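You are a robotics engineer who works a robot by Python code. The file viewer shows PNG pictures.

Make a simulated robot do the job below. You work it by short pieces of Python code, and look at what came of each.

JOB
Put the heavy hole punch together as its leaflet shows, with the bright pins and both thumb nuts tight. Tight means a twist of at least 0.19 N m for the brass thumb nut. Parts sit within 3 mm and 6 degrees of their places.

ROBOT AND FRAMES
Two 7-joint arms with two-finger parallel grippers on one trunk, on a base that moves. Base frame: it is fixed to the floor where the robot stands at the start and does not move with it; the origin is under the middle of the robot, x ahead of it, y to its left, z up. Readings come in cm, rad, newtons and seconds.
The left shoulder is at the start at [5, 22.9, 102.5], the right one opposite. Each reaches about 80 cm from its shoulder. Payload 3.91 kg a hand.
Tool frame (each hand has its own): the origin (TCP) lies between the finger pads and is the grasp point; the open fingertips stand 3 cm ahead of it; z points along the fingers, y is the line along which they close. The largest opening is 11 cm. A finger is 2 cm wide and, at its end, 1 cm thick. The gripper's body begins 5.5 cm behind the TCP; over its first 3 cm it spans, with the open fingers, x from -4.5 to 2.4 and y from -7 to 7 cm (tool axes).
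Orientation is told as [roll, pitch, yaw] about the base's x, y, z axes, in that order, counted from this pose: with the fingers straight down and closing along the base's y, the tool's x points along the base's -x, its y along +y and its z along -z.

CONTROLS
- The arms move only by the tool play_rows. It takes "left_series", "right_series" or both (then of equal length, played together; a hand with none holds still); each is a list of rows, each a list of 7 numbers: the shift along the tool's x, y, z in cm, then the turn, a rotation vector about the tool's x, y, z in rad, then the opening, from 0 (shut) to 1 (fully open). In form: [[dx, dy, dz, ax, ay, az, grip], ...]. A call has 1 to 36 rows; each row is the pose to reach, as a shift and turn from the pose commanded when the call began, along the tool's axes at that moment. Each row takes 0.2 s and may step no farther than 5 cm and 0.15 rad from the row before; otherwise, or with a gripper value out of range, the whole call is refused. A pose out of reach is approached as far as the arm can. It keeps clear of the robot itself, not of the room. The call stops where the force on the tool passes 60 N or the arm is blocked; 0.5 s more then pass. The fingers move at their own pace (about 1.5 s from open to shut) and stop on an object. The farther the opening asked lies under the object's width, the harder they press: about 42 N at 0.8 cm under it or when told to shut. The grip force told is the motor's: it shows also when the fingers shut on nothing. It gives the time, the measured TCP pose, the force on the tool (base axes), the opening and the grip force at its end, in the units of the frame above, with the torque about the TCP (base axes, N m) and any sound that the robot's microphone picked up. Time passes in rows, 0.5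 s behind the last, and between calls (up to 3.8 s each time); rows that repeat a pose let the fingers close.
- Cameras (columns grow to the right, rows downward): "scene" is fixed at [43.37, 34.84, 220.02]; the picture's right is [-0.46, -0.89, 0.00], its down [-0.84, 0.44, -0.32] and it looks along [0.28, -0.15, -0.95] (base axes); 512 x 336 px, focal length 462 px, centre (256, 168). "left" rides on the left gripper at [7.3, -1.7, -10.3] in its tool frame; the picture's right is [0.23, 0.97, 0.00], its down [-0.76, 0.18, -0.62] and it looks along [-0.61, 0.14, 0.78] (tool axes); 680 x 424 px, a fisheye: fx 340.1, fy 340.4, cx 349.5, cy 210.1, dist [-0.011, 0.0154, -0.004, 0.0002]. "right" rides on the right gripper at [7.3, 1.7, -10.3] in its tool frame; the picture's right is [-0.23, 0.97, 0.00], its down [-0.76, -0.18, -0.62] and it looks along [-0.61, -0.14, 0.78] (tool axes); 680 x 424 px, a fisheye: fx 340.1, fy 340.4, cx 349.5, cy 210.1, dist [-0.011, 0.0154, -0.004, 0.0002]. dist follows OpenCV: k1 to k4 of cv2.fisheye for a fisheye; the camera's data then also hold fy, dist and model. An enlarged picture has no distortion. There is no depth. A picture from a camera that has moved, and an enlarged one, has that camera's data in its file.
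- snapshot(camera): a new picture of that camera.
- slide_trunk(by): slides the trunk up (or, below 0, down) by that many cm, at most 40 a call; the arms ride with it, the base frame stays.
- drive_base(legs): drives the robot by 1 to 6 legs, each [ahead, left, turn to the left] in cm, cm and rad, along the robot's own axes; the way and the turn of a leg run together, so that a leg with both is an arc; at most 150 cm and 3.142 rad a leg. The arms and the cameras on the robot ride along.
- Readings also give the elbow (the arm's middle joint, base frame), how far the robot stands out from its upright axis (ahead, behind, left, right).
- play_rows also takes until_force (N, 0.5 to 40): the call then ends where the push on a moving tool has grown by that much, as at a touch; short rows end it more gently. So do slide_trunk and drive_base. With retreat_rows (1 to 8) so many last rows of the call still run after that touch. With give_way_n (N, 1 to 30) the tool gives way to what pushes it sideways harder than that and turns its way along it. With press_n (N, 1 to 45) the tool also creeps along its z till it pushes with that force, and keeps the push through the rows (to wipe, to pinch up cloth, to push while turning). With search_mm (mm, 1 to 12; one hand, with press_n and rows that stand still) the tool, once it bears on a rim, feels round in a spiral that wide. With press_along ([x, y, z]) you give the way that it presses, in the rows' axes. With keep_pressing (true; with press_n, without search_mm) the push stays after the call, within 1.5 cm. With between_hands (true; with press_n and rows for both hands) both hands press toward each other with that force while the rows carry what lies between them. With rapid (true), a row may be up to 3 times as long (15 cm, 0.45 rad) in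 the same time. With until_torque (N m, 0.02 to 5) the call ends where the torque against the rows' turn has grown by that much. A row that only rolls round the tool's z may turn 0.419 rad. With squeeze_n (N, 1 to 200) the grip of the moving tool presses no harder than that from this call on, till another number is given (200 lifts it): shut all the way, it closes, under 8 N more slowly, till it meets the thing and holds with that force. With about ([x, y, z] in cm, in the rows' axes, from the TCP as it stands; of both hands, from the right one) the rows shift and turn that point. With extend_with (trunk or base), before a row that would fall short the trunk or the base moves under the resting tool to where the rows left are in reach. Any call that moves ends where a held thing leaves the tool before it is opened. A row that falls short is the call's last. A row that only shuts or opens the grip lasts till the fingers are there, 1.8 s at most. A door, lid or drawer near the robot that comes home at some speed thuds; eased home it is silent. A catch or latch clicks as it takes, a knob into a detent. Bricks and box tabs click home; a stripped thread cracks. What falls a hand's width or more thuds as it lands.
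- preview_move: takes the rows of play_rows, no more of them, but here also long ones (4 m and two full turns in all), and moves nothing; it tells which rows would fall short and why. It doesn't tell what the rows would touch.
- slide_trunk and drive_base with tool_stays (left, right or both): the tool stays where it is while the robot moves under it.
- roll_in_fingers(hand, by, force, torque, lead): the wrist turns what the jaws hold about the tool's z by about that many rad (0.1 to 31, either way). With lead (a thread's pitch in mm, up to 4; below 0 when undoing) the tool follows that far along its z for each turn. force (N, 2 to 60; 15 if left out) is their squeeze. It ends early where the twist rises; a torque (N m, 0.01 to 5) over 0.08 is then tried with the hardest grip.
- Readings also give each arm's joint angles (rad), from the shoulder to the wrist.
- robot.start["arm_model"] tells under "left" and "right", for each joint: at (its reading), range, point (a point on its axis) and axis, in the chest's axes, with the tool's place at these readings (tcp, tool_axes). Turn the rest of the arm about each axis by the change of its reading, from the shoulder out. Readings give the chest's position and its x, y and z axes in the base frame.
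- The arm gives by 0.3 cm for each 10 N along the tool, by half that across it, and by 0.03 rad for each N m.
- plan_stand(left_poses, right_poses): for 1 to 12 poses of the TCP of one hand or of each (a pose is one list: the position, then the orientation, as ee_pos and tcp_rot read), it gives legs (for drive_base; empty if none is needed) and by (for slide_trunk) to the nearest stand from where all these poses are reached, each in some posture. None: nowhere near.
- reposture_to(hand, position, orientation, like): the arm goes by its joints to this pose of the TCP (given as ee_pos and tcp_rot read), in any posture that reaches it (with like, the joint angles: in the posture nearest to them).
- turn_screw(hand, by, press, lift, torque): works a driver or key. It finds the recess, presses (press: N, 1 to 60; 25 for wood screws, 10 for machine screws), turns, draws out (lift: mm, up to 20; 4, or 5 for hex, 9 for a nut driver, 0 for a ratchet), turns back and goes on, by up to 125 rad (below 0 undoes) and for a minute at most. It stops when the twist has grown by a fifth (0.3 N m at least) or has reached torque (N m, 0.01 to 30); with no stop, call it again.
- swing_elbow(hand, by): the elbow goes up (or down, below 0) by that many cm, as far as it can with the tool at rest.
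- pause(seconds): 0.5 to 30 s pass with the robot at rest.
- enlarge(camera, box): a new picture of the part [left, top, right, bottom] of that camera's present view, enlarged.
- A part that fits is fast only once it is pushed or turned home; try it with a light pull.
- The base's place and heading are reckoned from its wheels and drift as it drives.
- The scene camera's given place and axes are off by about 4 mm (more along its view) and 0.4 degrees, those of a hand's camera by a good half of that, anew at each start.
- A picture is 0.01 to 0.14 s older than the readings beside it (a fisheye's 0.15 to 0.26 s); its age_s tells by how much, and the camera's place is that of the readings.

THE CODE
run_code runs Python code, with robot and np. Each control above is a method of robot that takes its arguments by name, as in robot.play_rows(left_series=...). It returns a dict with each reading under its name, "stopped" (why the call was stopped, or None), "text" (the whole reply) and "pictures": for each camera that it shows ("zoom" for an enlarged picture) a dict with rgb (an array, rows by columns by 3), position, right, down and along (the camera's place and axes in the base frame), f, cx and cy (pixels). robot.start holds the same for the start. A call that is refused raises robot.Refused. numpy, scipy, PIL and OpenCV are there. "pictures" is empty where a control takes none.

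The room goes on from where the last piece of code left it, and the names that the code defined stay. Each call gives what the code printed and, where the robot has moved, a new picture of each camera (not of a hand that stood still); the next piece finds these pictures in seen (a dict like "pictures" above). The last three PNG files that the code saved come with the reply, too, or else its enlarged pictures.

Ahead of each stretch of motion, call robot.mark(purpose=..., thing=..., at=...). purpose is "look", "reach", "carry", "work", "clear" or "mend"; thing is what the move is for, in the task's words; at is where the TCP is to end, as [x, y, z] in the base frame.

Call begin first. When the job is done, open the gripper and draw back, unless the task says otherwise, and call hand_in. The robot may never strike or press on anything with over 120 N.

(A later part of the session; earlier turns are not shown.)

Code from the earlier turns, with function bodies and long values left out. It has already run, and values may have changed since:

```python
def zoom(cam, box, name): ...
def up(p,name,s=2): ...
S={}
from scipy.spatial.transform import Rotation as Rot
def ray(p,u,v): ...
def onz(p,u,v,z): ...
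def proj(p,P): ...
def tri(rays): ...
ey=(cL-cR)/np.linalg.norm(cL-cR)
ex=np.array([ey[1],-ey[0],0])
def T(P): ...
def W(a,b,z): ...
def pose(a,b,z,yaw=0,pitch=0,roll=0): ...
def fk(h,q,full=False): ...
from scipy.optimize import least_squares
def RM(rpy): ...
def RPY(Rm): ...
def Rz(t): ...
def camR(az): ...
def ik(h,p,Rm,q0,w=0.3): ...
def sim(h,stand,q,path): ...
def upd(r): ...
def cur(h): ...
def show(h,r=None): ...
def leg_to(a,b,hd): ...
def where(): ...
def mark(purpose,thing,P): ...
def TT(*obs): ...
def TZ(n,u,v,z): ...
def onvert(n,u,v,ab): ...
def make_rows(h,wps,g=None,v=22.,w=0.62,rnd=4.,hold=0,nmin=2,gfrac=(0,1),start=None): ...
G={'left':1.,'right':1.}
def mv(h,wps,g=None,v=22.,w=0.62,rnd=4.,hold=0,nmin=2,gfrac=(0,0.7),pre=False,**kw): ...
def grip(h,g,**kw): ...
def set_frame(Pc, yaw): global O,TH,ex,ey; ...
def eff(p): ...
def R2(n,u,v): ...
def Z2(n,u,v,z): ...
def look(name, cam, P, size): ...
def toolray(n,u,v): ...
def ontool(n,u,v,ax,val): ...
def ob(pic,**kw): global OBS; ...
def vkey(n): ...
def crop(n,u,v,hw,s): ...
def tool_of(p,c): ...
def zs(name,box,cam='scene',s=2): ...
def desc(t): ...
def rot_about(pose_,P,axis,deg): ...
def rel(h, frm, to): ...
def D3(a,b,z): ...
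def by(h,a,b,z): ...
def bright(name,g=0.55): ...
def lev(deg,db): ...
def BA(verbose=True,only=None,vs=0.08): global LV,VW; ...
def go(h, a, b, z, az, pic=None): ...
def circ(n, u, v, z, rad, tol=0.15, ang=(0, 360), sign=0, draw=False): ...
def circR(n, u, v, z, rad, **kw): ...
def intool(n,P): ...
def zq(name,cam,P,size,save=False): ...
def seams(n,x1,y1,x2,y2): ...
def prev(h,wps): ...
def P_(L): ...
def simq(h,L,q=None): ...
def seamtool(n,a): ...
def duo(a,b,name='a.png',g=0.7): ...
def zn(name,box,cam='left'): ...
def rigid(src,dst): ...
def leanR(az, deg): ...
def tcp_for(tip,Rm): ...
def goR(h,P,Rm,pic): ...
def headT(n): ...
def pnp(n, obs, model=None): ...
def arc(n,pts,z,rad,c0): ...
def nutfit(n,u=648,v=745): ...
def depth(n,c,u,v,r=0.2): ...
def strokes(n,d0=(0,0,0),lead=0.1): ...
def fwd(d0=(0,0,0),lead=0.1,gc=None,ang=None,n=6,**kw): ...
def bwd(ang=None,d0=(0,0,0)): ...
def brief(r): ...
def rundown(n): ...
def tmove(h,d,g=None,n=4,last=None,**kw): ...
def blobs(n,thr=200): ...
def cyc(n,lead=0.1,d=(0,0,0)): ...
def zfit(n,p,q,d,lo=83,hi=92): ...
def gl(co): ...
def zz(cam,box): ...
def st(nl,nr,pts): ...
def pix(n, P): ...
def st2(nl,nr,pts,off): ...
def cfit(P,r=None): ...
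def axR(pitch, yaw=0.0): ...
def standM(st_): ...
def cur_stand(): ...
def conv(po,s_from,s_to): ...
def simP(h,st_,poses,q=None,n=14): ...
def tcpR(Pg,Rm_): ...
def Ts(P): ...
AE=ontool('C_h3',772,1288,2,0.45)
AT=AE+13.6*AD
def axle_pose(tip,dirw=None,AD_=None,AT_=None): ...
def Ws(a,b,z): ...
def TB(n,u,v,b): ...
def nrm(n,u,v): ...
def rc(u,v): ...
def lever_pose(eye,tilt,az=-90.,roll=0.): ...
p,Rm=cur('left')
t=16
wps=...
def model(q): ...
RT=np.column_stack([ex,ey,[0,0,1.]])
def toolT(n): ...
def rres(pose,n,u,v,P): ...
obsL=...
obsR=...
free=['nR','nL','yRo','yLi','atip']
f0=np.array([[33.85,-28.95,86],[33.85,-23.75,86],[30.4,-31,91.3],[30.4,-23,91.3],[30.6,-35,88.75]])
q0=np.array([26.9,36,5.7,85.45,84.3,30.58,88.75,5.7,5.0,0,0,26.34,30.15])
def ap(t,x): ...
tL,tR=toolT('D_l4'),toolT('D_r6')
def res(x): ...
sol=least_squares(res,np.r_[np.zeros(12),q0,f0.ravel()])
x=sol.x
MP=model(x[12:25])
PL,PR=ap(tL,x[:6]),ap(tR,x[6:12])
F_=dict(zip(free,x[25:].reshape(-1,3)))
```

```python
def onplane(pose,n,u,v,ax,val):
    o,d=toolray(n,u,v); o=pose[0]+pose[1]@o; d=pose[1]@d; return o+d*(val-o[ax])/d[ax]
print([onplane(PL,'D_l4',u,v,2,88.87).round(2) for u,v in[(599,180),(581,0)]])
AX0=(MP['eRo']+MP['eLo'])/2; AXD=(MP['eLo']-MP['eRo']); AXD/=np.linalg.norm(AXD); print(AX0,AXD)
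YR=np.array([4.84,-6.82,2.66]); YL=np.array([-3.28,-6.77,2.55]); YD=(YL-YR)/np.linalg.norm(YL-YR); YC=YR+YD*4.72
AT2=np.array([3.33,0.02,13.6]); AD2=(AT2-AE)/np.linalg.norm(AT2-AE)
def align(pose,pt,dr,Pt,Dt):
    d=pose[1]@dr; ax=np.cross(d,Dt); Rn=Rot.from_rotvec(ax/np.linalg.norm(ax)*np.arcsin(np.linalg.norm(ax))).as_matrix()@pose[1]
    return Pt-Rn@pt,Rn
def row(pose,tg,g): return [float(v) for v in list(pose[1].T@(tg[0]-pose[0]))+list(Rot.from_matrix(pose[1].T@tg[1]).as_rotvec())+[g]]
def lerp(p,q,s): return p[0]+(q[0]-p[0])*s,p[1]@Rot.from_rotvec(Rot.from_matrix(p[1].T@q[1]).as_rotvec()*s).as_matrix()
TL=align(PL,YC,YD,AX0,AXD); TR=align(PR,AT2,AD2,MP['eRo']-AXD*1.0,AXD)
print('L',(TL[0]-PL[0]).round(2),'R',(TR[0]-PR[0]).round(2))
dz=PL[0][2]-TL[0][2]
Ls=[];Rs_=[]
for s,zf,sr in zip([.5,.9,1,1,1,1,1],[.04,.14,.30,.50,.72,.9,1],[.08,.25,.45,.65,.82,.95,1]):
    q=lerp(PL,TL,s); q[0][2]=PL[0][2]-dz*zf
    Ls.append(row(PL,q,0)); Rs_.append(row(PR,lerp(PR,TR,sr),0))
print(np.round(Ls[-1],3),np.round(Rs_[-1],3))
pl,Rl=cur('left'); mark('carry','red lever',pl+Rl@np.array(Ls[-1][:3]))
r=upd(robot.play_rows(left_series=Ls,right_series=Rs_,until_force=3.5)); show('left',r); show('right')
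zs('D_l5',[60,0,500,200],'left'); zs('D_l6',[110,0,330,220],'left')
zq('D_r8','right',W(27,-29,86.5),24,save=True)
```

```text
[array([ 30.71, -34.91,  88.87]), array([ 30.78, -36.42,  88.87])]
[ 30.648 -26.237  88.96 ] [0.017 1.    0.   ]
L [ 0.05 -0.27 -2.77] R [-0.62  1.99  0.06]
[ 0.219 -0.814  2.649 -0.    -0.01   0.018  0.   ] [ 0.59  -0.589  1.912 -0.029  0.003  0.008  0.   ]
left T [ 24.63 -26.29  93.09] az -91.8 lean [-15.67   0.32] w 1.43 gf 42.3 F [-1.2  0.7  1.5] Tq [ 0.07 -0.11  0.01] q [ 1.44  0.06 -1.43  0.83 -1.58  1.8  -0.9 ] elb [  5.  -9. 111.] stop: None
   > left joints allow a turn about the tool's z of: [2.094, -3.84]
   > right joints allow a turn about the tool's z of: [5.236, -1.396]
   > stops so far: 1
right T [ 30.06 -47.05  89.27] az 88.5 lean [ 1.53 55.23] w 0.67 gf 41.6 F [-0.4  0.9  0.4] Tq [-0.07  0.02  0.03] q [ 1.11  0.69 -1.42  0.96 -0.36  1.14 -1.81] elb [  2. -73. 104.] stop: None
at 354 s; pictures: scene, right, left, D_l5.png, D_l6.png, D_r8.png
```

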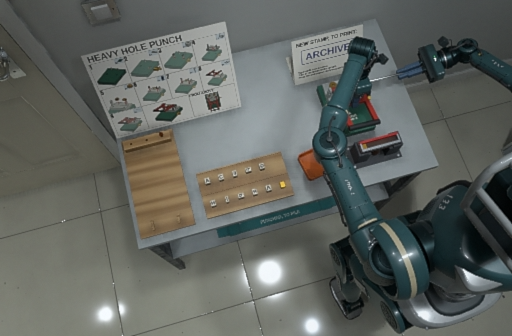

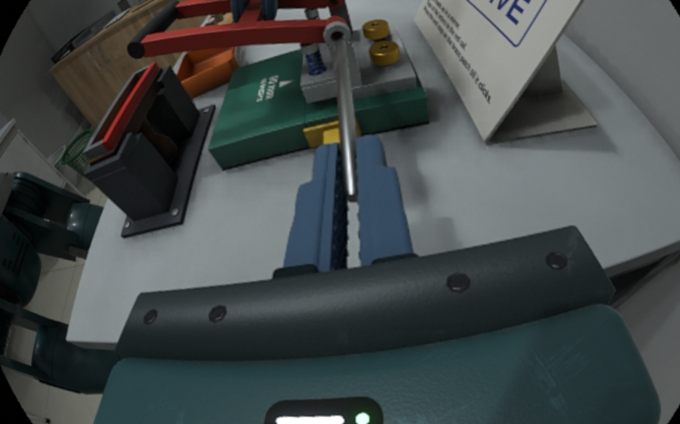

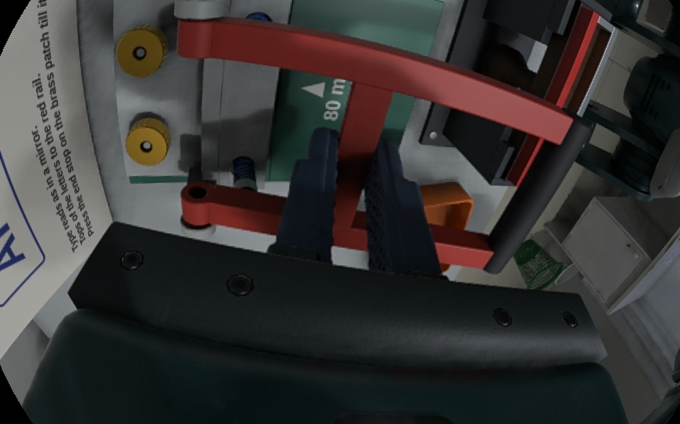

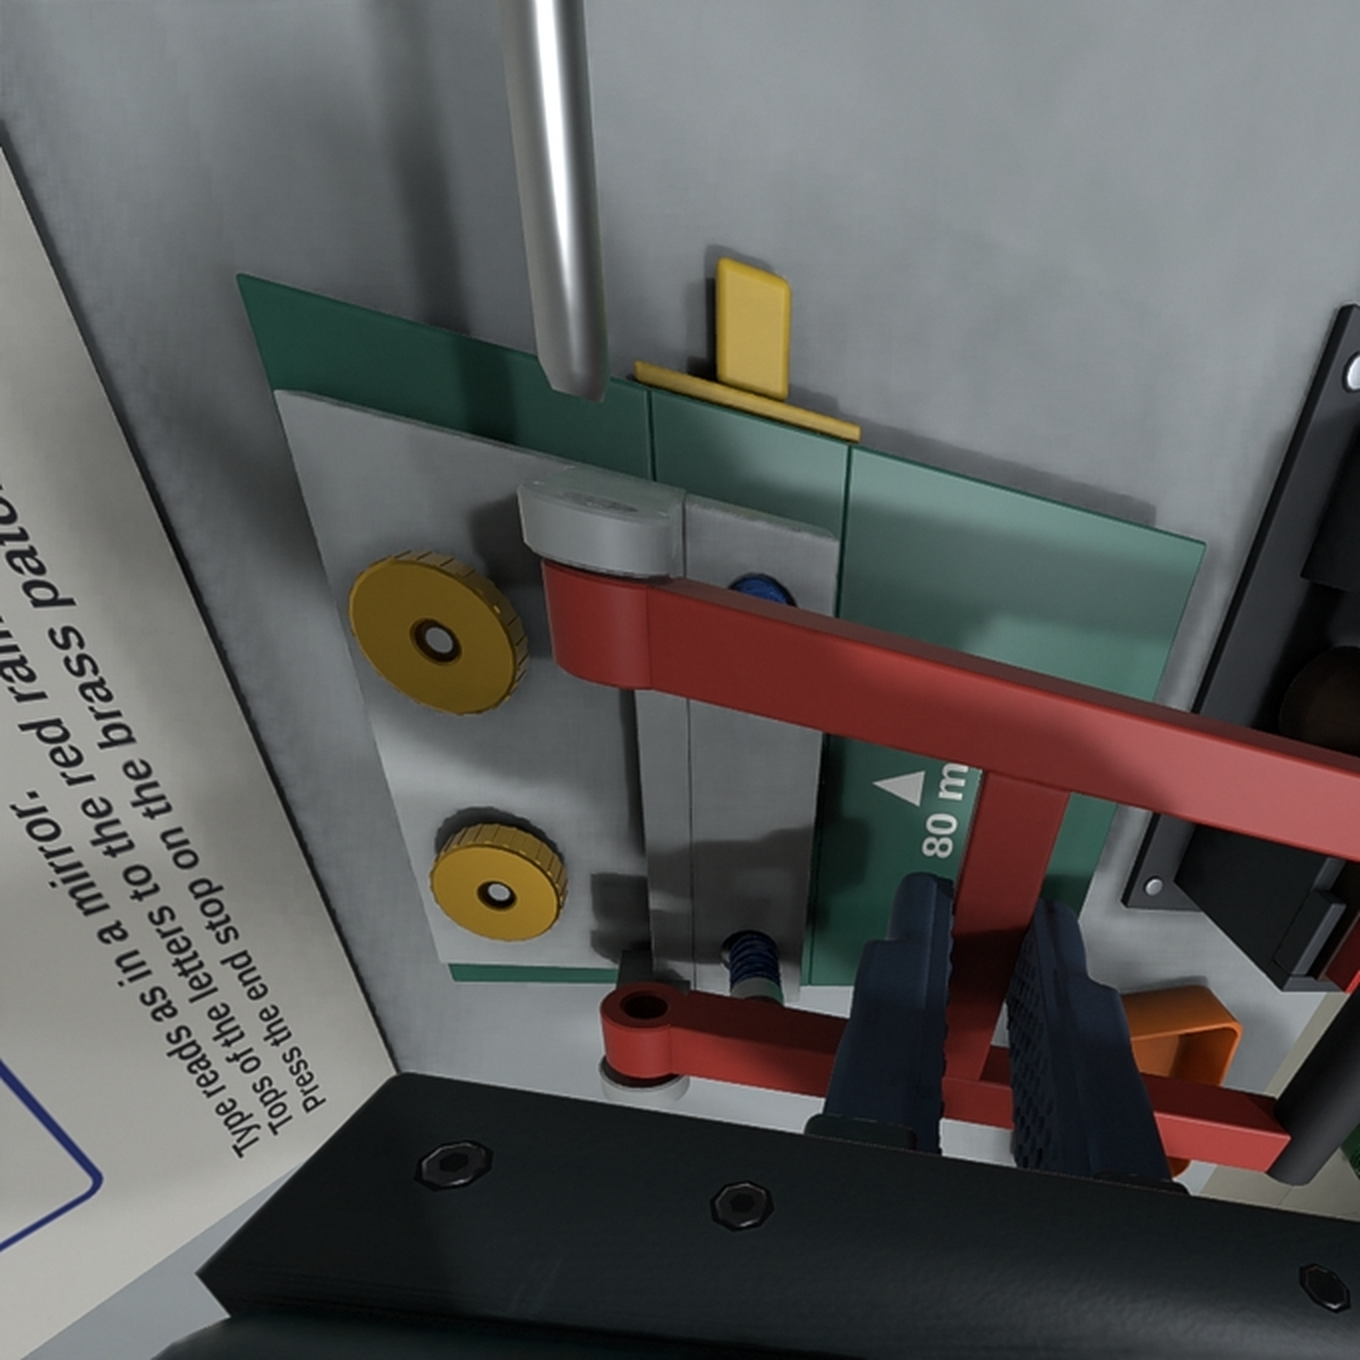

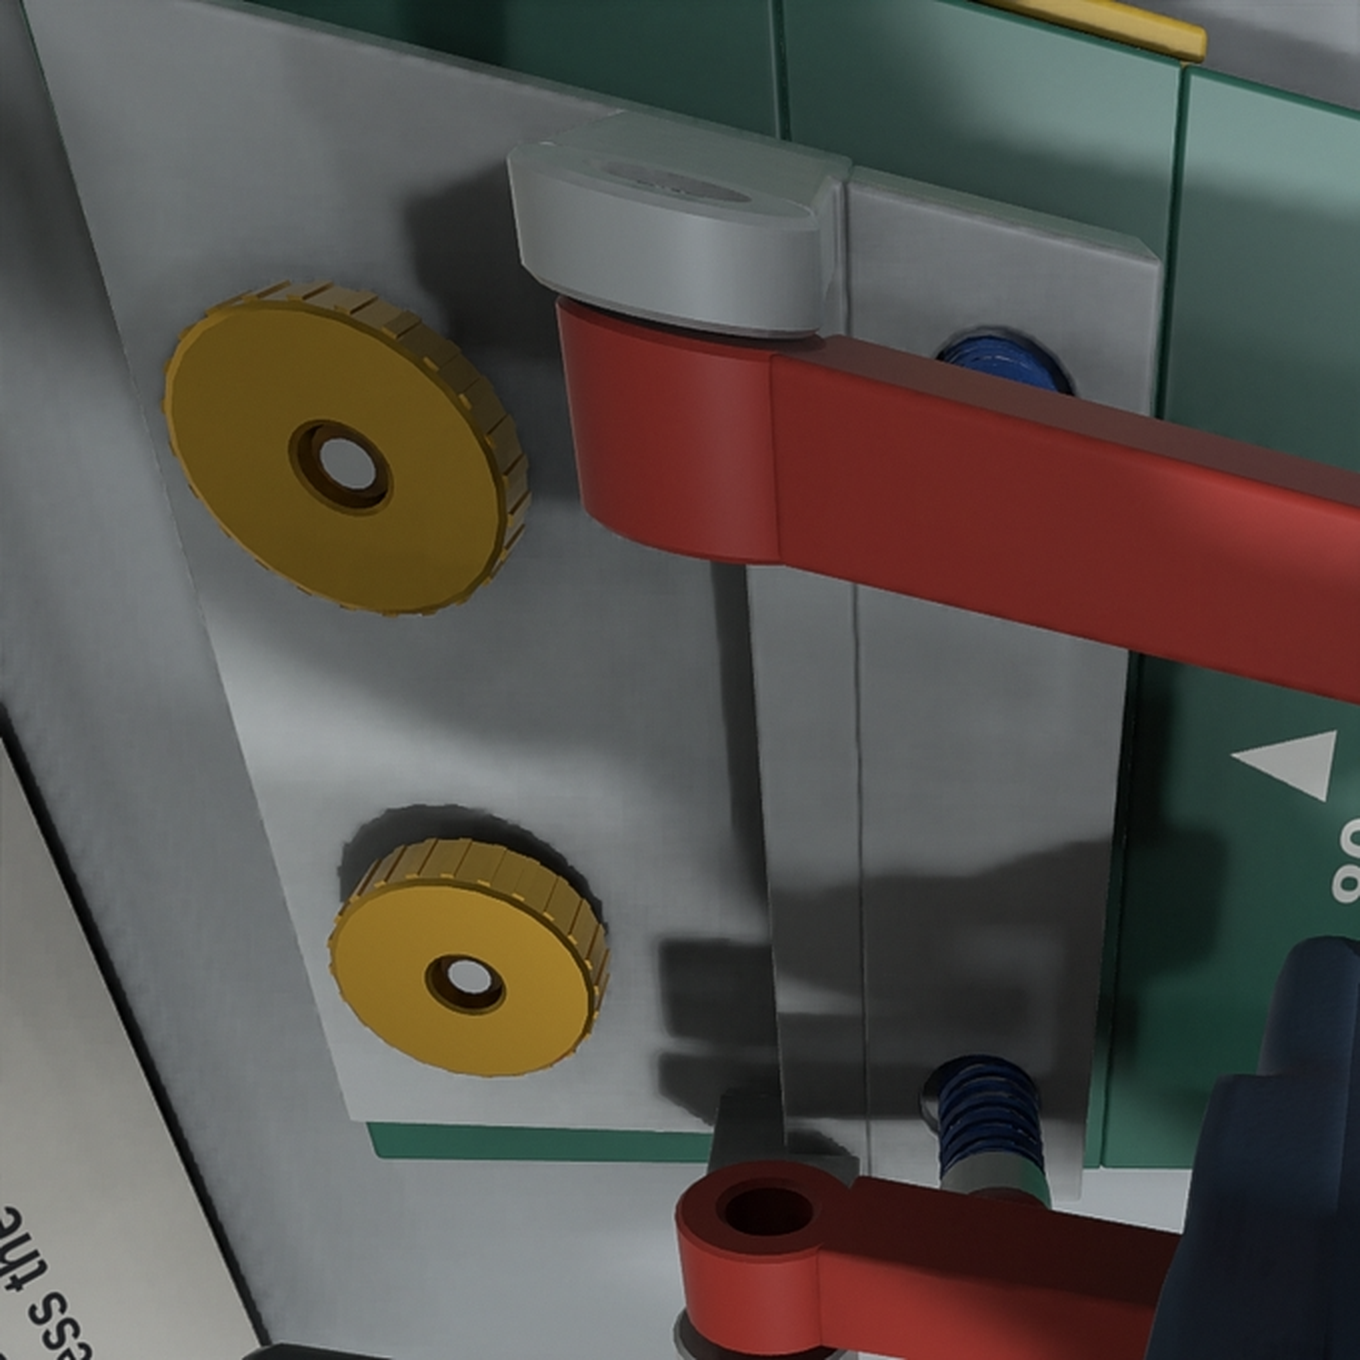

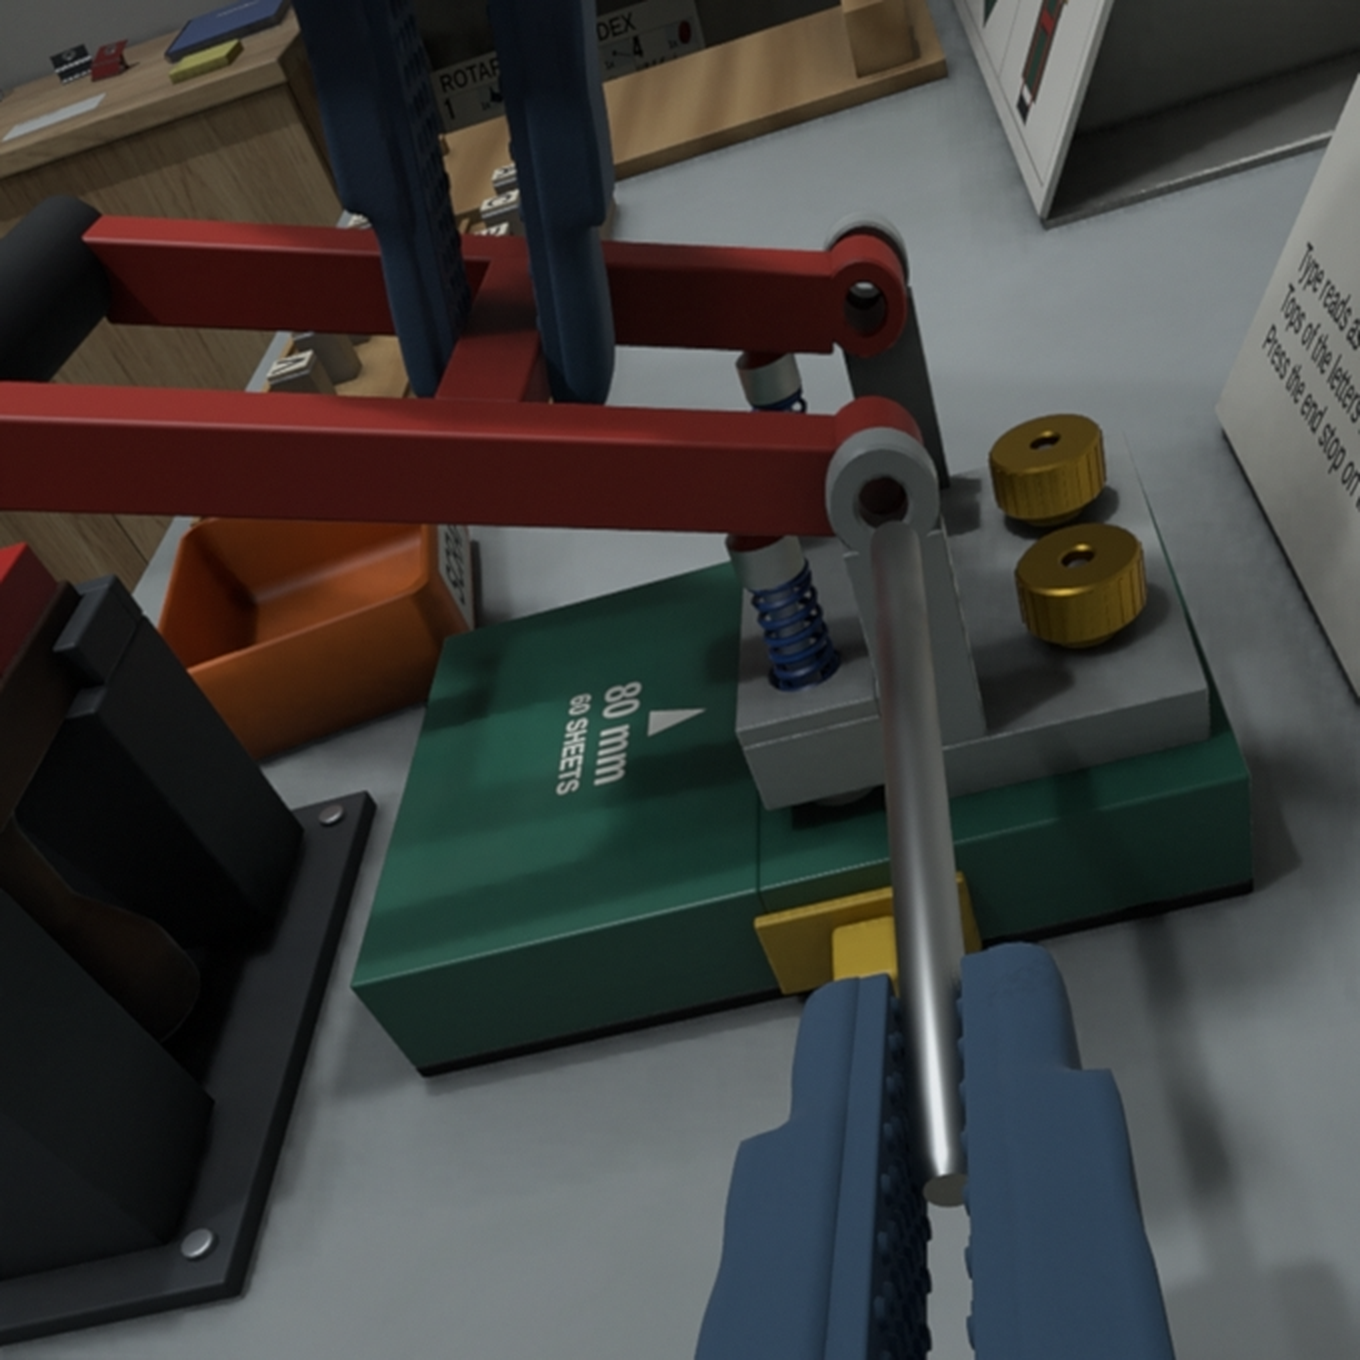

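```python
zq('D_r9','right',W(30.2,-29,89),8,save=True)
zs('D_l7',[140,140,260,260],'left')
def fitpose(t,obs,M=None):
    M=MP if M is None else M
    s=least_squares(lambda x:np.concatenate([rres(ap(t,x),n,u,v,M[k]) for n,k,u,v in obs]),np.zeros(6))
    print('corr',s.x[:3].round(2),np.degrees(s.x[3:]).round(2),[(o[1],round(float(np.linalg.norm(r)),1)) for o,r in zip(obs,s.fun.reshape(-1,3))])
    return ap(t,s.x)
def OB(n,**d): return [(n,k,*uv) for k,uv in d.items()]
PL2=fitpose(toolT('D_l5'),OB('D_l5',BR=(237,273),FR=(1205,543),BL=(454,981),seamBR=(649,390),seamFR=(850,446),seamFL=(809,986),HFR=(839,539),HBR=(274,390),tip=(872,786))+OB('D_l6',eRo=(676,181),HFL=(1081,1198),HBL=(352,1119),nR=(341,468),nL=(465,984)))
PR2=fitpose(toolT('D_r8'),OB('D_r8',FR=(354,986),BR=(1248,773),FL=(445,639),seamFR=(758,889),tip=(705,710),FRb=(421,1077),BRb=(1252,890),HFR=(737,733),HBR=(1206,688),eRo=(882,499),nR=(1077,557),nL=(1045,440)))
print('eyes',(PL2[0]+PL2[1]@YR).round(2),(PL2[0]+PL2[1]@YL).round(2),'axle',(PR2[0]+PR2[1]@AE).round(2),(PR2[0]+PR2[1]@AT2).round(2))
print('axle from left cam',[onplane(PL2,'D_l5',u,v,2,88.96).round(2) for u,v in[(579,393),(574,365),(543,0)]])
print('far eye from right cam',onplane(PR2,'D_r8',867,305,1,(PL2[0]+PL2[1]@YL)[1]).round(2))
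```

```text
corr [0.06 0.25 0.08] [-0.7   0.58  0.79] [('BR', 1.3), ('FR', 1.8), ('BL', 2.1), ('seamBR', 0.8), ('seamFR', 0.3), ('seamFL', 1.8), ('HFR', 1.5), ('HBR', 1.4), ('tip', 6.3), ('eRo', 1.7), ('HFL', 2.0), ('HBL', 1.7), ('nR', 0.5), ('nL', 0.3)]
corr [0.47 0.31 0.08] [0.09 0.13 0.79] [('FR', 2.3), ('BR', 0.2), ('FL', 0.3), ('seamFR', 0.4), ('tip', 1.4), ('FRb', 1.4), ('BRb', 0.3), ('HFR', 2.6), ('HBR', 0.9), ('eRo', 3.3), ('nR', 0.9), ('nL', 0.7)]
eyes [ 30.48 -30.97  88.83] [ 30.61 -22.85  88.82] axle [ 30.4  -46.48  88.87] [ 30.66 -32.84  88.91]
axle from left cam [array([ 30.66, -32.89,  88.96]), array([ 30.68, -33.16,  88.96]), array([ 30.61, -35.96,  88.96])]
far eye from right cam [ 30.67 -22.85  88.91]
at 354 s; pictures: D_r9.png, D_l7.png
```

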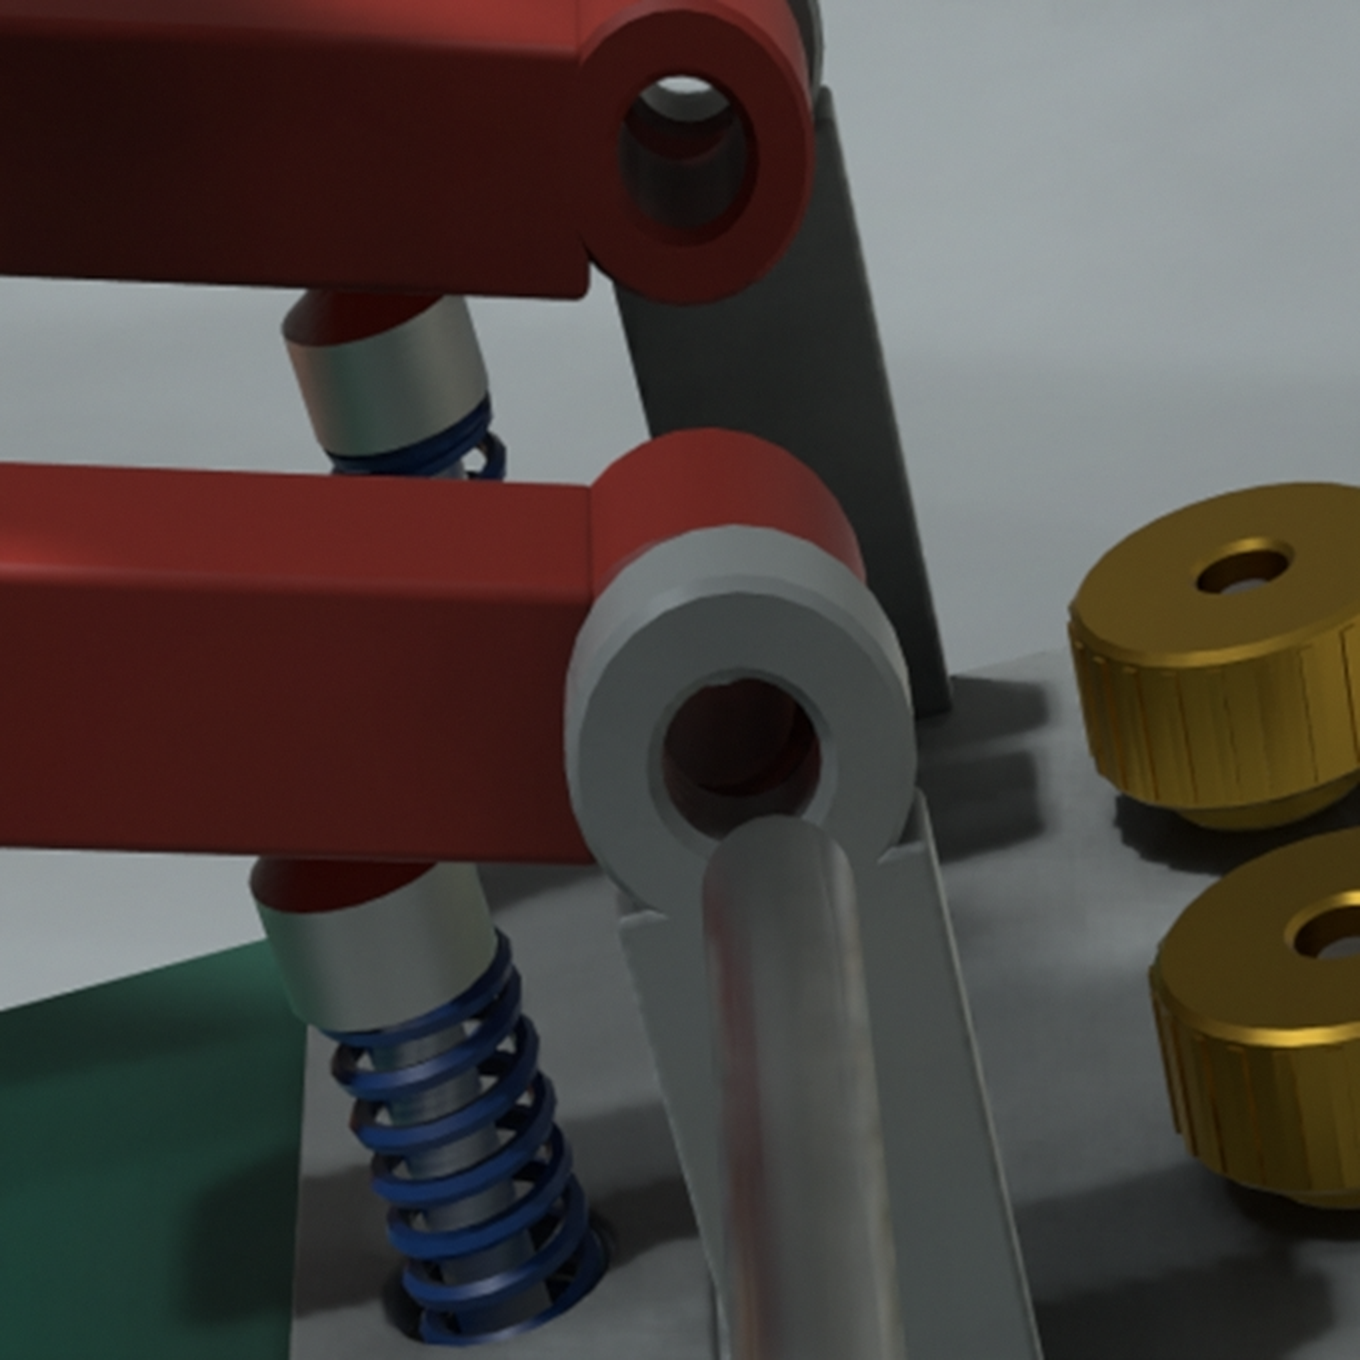

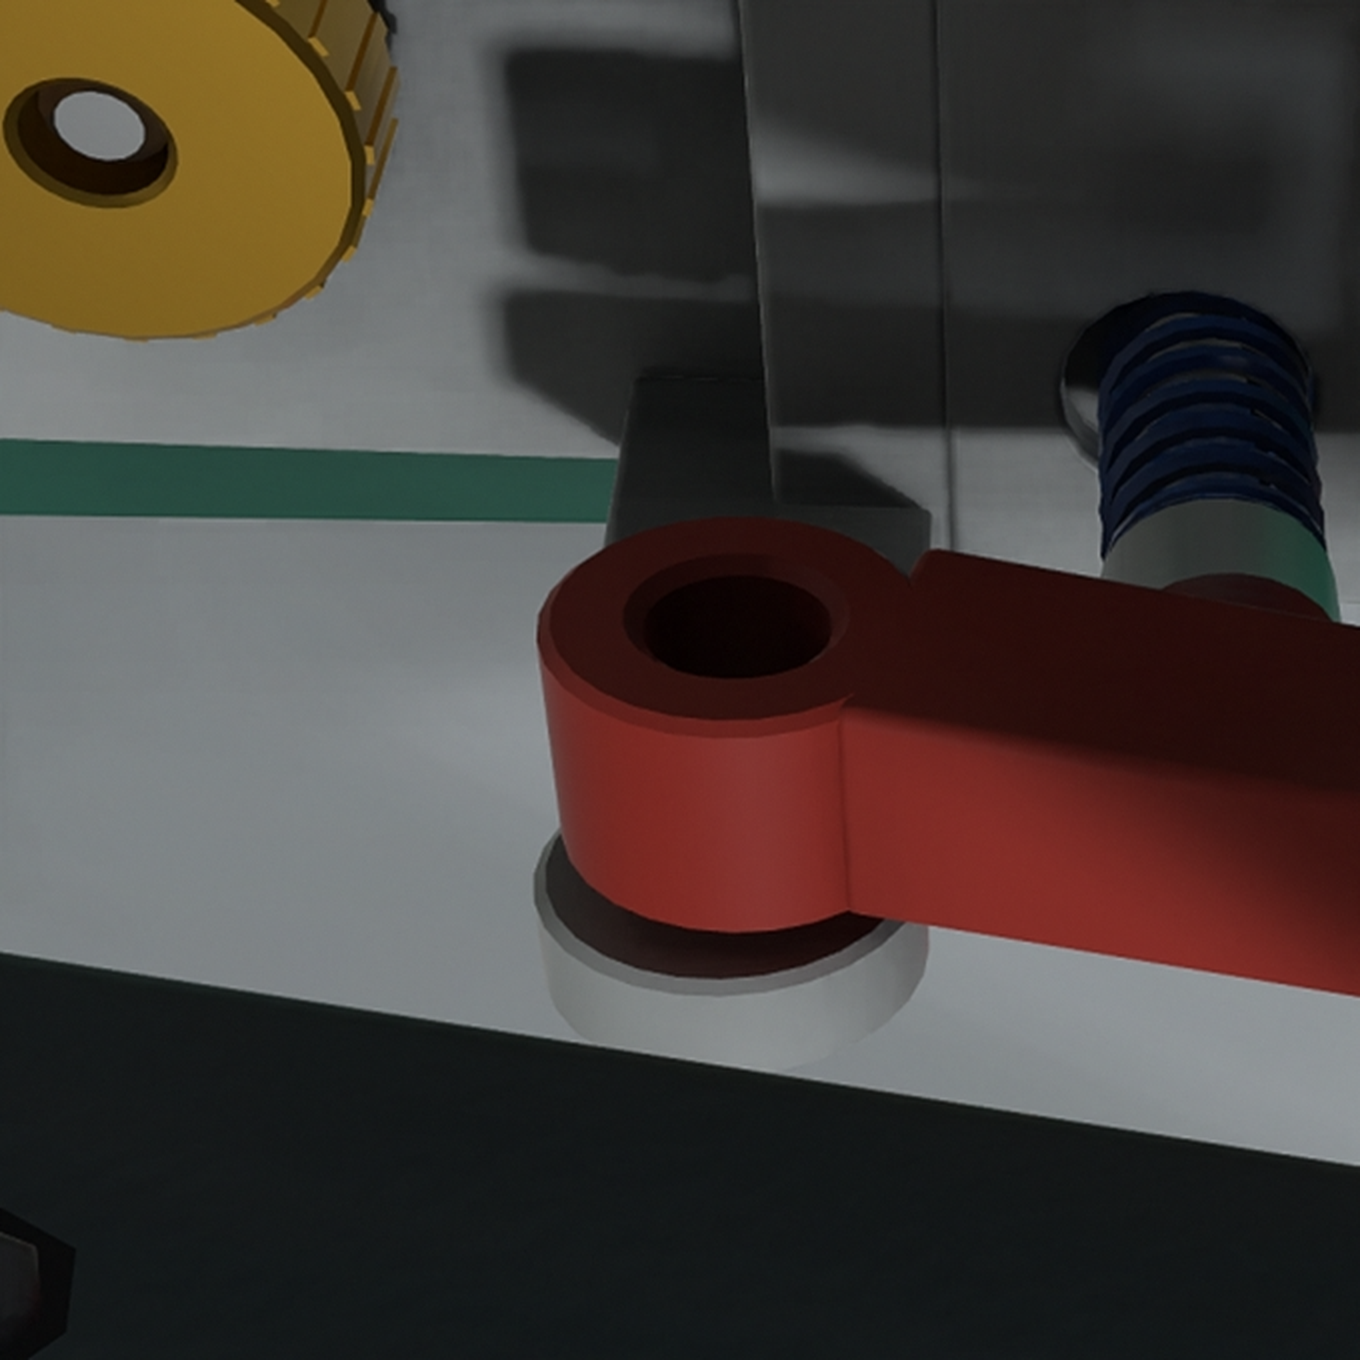

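```python
def tri2(A,B):
    rs=[]
    for pose,n,u,v in (A,B):
        o,d=toolray(n,u,v); rs.append((pose[0]+pose[1]@o,pose[1]@d/np.linalg.norm(d)))
    Mx=sum(np.eye(3)-np.outer(d,d) for o,d in rs); b=sum((np.eye(3)-np.outer(d,d))@o for o,d in rs); P=np.linalg.solve(Mx,b)
    return P.round(2),round(float(np.linalg.norm(np.cross(P-rs[0][0],rs[0][1]))),3)
print('hole',tri2((PL2,'D_l6',676,181),(PR2,'D_r9',741,763)))
print('tip',tri2((PL2,'D_l5',579,393),(PR2,'D_r9',776,868)))
print('far eye',tri2((PL2,'D_l7',735,617),(PR2,'D_r9',687,157)))
print('axle line in right cam',[onplane(PR2,'D_r9',u,v,2,88.9).round(2) for u,v in[(779,900),(817,1360)]],onplane(PR2,'D_r8',946,1190,2,88.87).round(2))
print('left ear hole seen through',onplane(PR2,'D_r9',685,121,1,-21.1).round(2),onplane(PR2,'D_r9',685,93,1,-20.7).round(2),'eye exit',onplane(PR2,'D_r9',684,160,1,-21.55).round(2))
```

```text
hole (array([ 30.54, -31.78,  88.97]), 0.008)
tip (array([ 30.66, -32.89,  88.91]), 0.001)
far eye (array([ 30.62, -22.87,  88.85]), 0.0)
axle line in right cam [array([ 30.66, -33.22,  88.9 ]), array([ 30.58, -37.5 ,  88.9 ])] [ 30.39 -46.47  88.87]
left ear hole seen through [ 30.59 -21.1   88.49] [ 30.62 -20.7   88.52] eye exit [ 30.54 -21.55  88.41]
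at 354 s; pictures: none, as the robot has not moved
```

```python
TL2=(PL2[0]+np.array([0.09,0,0.08]),PL2[1])
cor=np.array([-0.13,0,0.06])
ds=[0.25,0.6,1.0,1.4,1.8,2.3,2.8,3.8,4.8,5.8,6.8,7.8,8.8,9.3,9.8,10.2,10.6,11.0,11.35,11.55]
Rs_=[row(PR2,(PR2[0]+cor*min(1,(i+1)/1.5)+AXD*d,PR2[1]),0) for i,d in enumerate(ds)]
Ls=[row(PL2,TL2,0)]*len(ds)
pr,Rr=cur('right'); mark('work','axle',pr+Rr@np.array(Rs_[-1][:3]))
r=upd(robot.play_rows(left_series=Ls,right_series=Rs_,until_force=5)); show('left',r); show('right')
zs('D_l8',[60,0,500,200],'left')
zs('D_r10',[170,0,510,160],'right')
```

```text
left T [ 24.75 -26.35  93.21] az -91.7 lean [-15.72   0.31] w 1.43 gf 41.7 F [ 0.6 -0.2 -2. ] Tq [0.06 0.   0.04] q [ 1.44  0.05 -1.43  0.82 -1.58  1.8  -0.9 ] elb [  5.  -9. 111.] stop: None
   > left joints allow a turn about the tool's z of: [2.094, -3.84]
   > right joints allow a turn about the tool's z of: [5.236, -1.396]
   > stops so far: 1
right T [ 30.25 -35.44  89.13] az 88.4 lean [ 1.64 55.23] w 0.67 gf 41.9 F [-0.7 -0.1  0.1] Tq [-0.01 -0.03  0.  ] q [ 1.14  0.5  -1.46  0.99 -0.39  0.92 -1.74] elb [  5. -67. 104.] stop: None
at 360 s; pictures: scene, right, D_l8.png, D_r10.png
```

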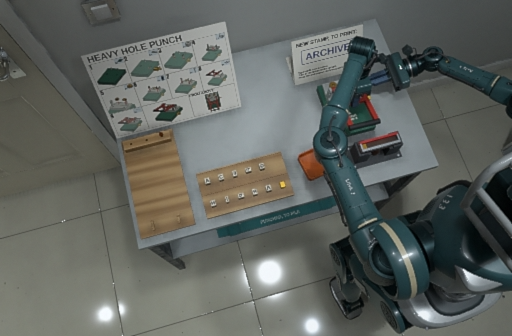

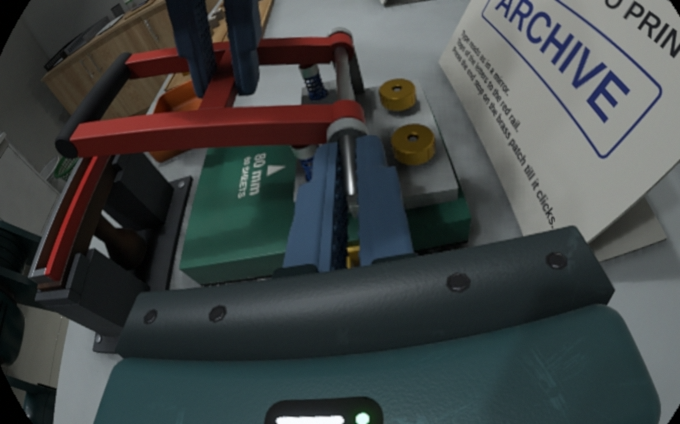

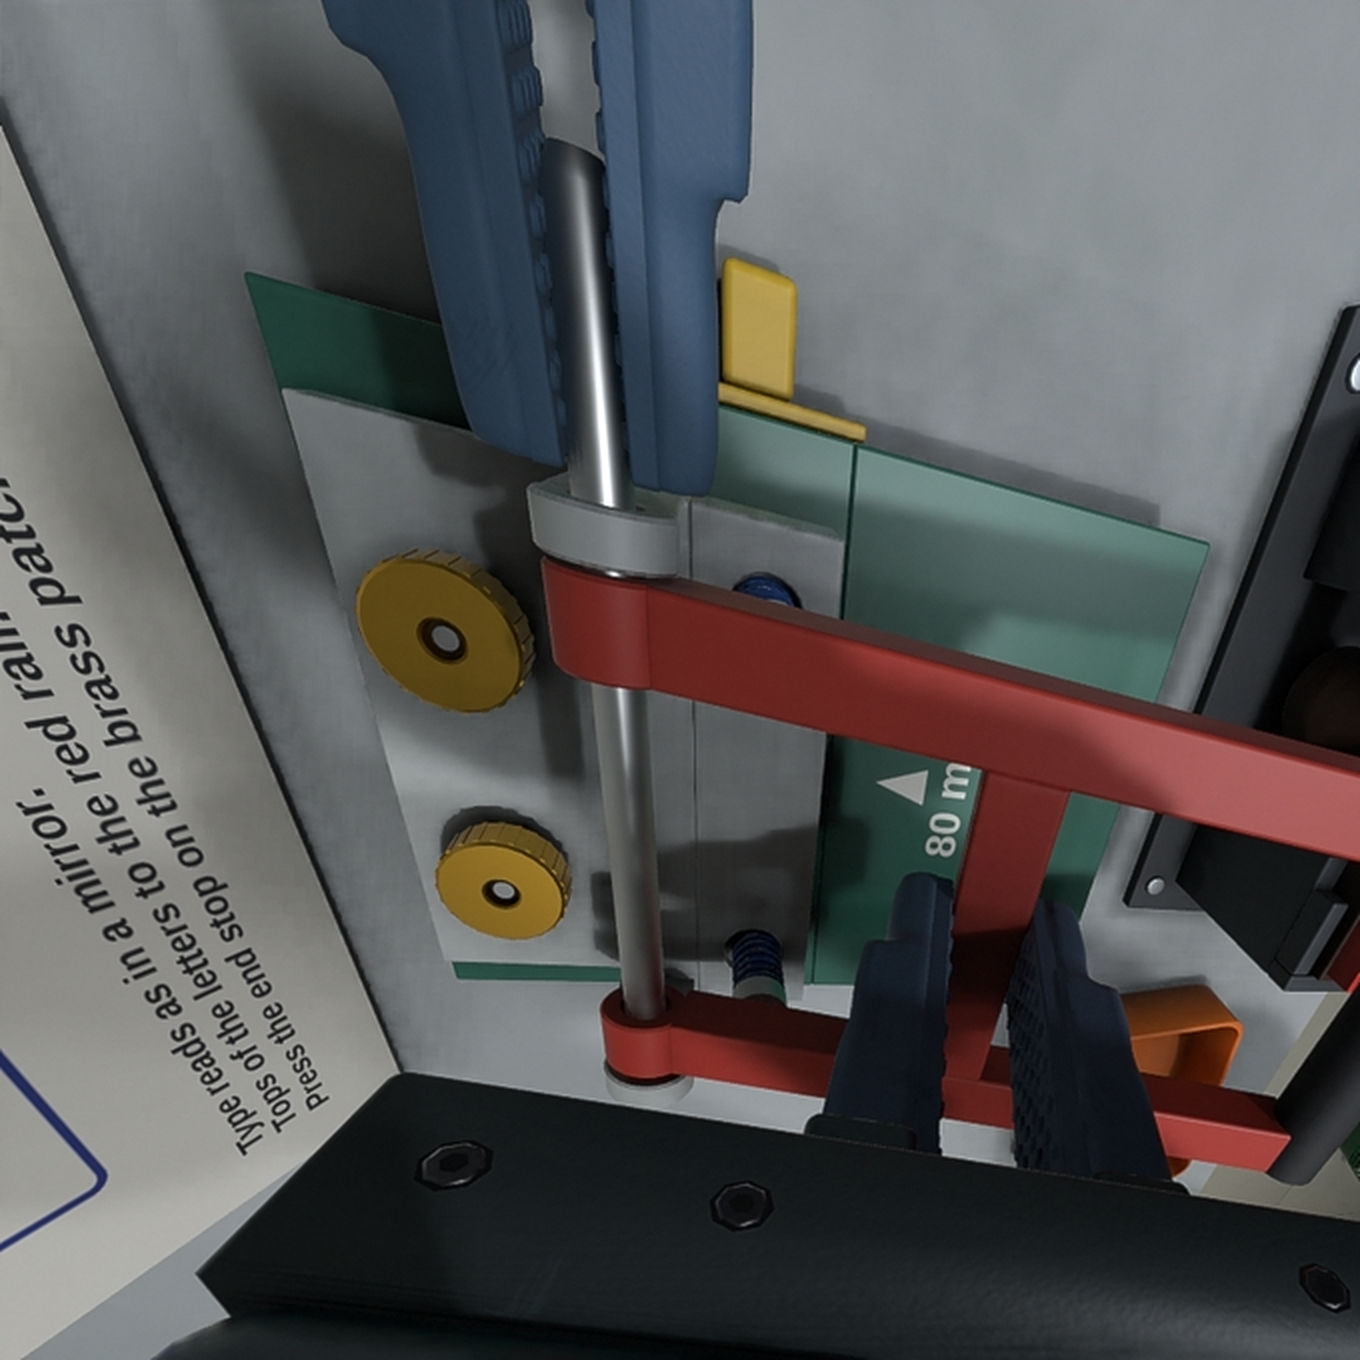

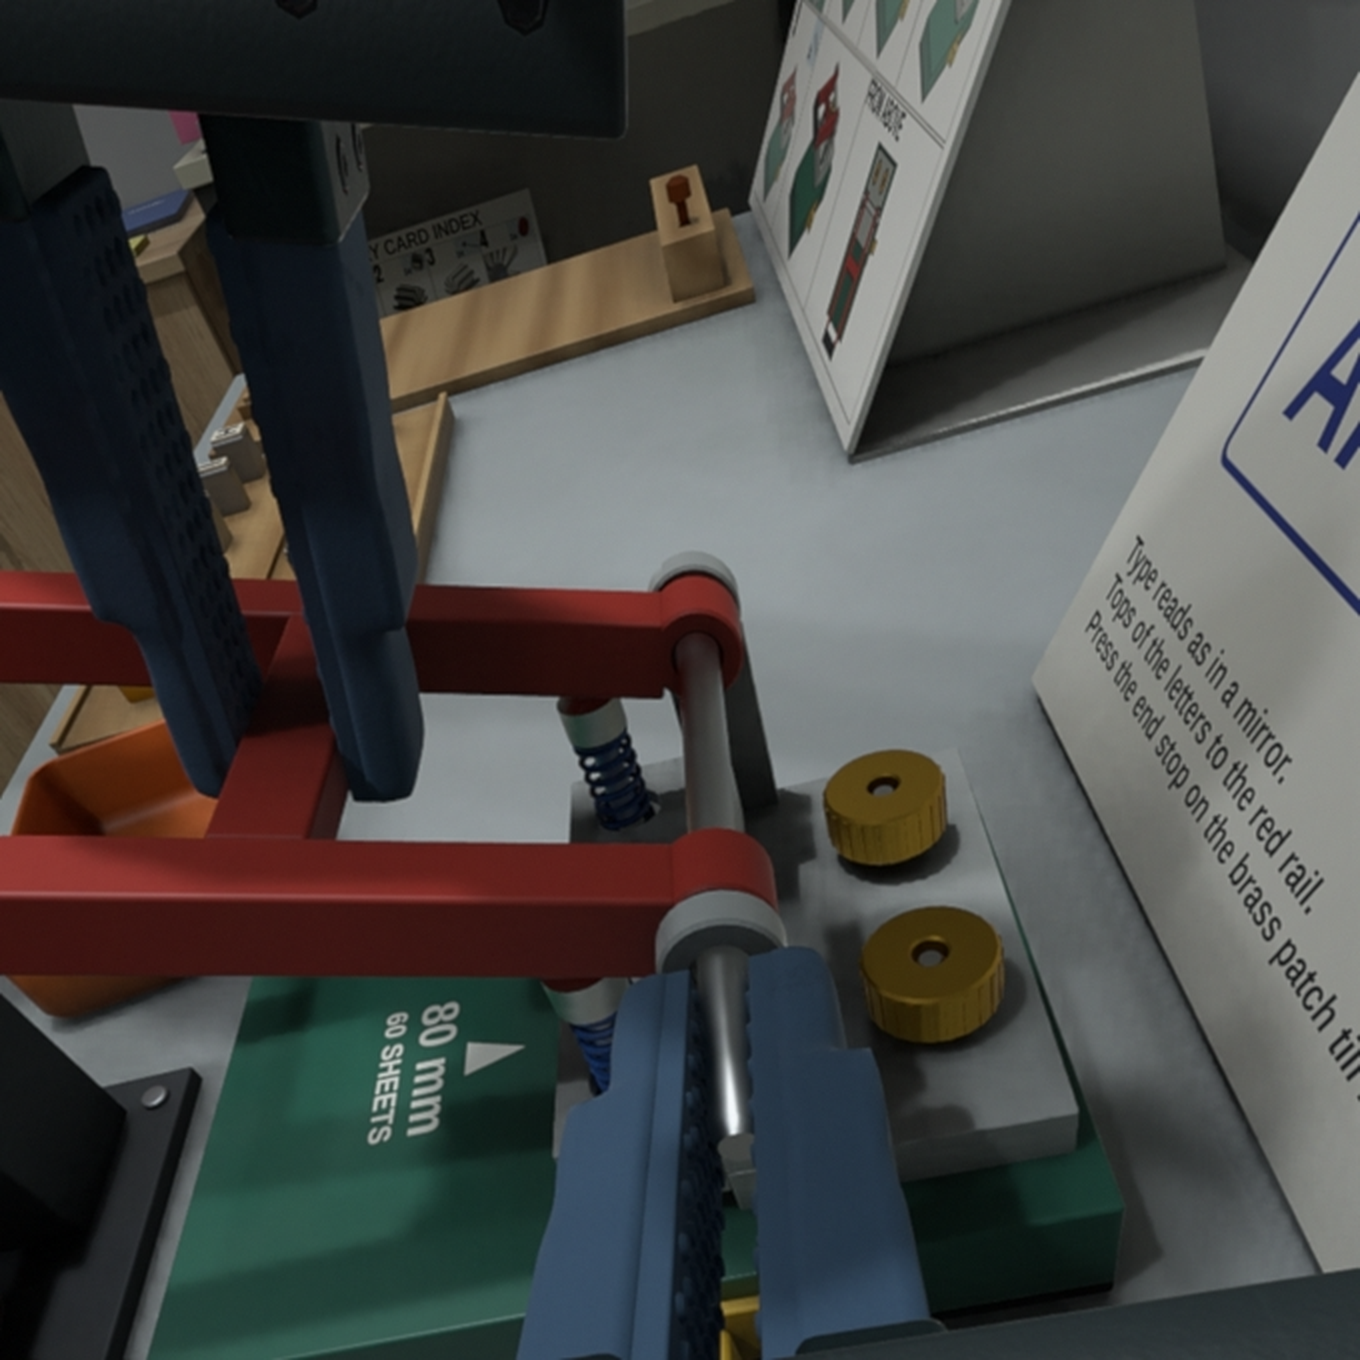

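```python
PL3=fitpose(toolT('D_l8'),OB('D_l8',BR=(245,272),FR=(1209,545),BL=(457,978),seamFR=(856,446),seamFL=(812,984),HFR=(844,540),HBR=(282,389),nR=(441,639),nL=(503,892)))
PR3=(PR2[0]+cor+AXD*11.55,PR2[1])
print('end by tool',(PR3[0]+PR3[1]@AE).round(2),'by left cam',onplane(PL3,'D_l8',574,145,2,89.2).round(2))
g1=1.5/11
def rr(d,zup,g): return row(PR3,(PR3[0]+AXD*d+np.array([0,0,zup]),PR3[1]),g)
Rs_=[rr(0,0,g1),rr(-0.6,0.05,g1),rr(-1.7,0.18,g1),rr(-2.8,0.3,g1),rr(-3.45,0.35,g1),rr(-3.45,0.35,g1),rr(-3.45,0.35,0)]
pr,Rr=cur('right'); mark('reach','axle',pr+Rr@np.array(Rs_[-1][:3]))
r=upd(robot.play_rows(right_series=Rs_)); G['right']=0; show('right',r); show('left')
zs('D_l9',[60,0,500,200],'left')
zs('D_r11',[230,0,470,240],'right')
```

```text
corr [-0.07  0.49 -0.06] [-0.57  0.22  0.84] [('BR', 0.8), ('FR', 0.3), ('BL', 1.1), ('seamFR', 0.8), ('seamFL', 1.1), ('HFR', 0.4), ('HBR', 1.4), ('nR', 0.8), ('nL', 2.2)]
end by tool [ 30.47 -34.93  88.93] by left cam [ 30.5  -34.97  89.2 ]
right T [ 30.17 -38.9   89.68] az 88.4 lean [ 1.64 55.23] w 0.0 gf 32.1 F [-1.2  0.3 -0.3] Tq [ 0.03 -0.01  0.  ] q [ 1.14  0.57 -1.44  1.01 -0.39  0.97 -1.74] elb [  4. -70. 104.] stop: None
   > right joints allow a turn about the tool's z of: [5.236, -1.396]
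   > stops so far: 1
left T [ 24.75 -26.34  93.21] az -91.8 lean [-15.61   0.32] w 1.43 gf 41.9 F [-0.5 -0.2 -1.9] Tq [-0.02 -0.01  0.02] q [ 1.44  0.05 -1.43  0.82 -1.58  1.8  -0.9 ] elb [  5.  -9. 111.] stop: None
at 362 s; pictures: scene, right, D_l9.png, D_r11.png
```

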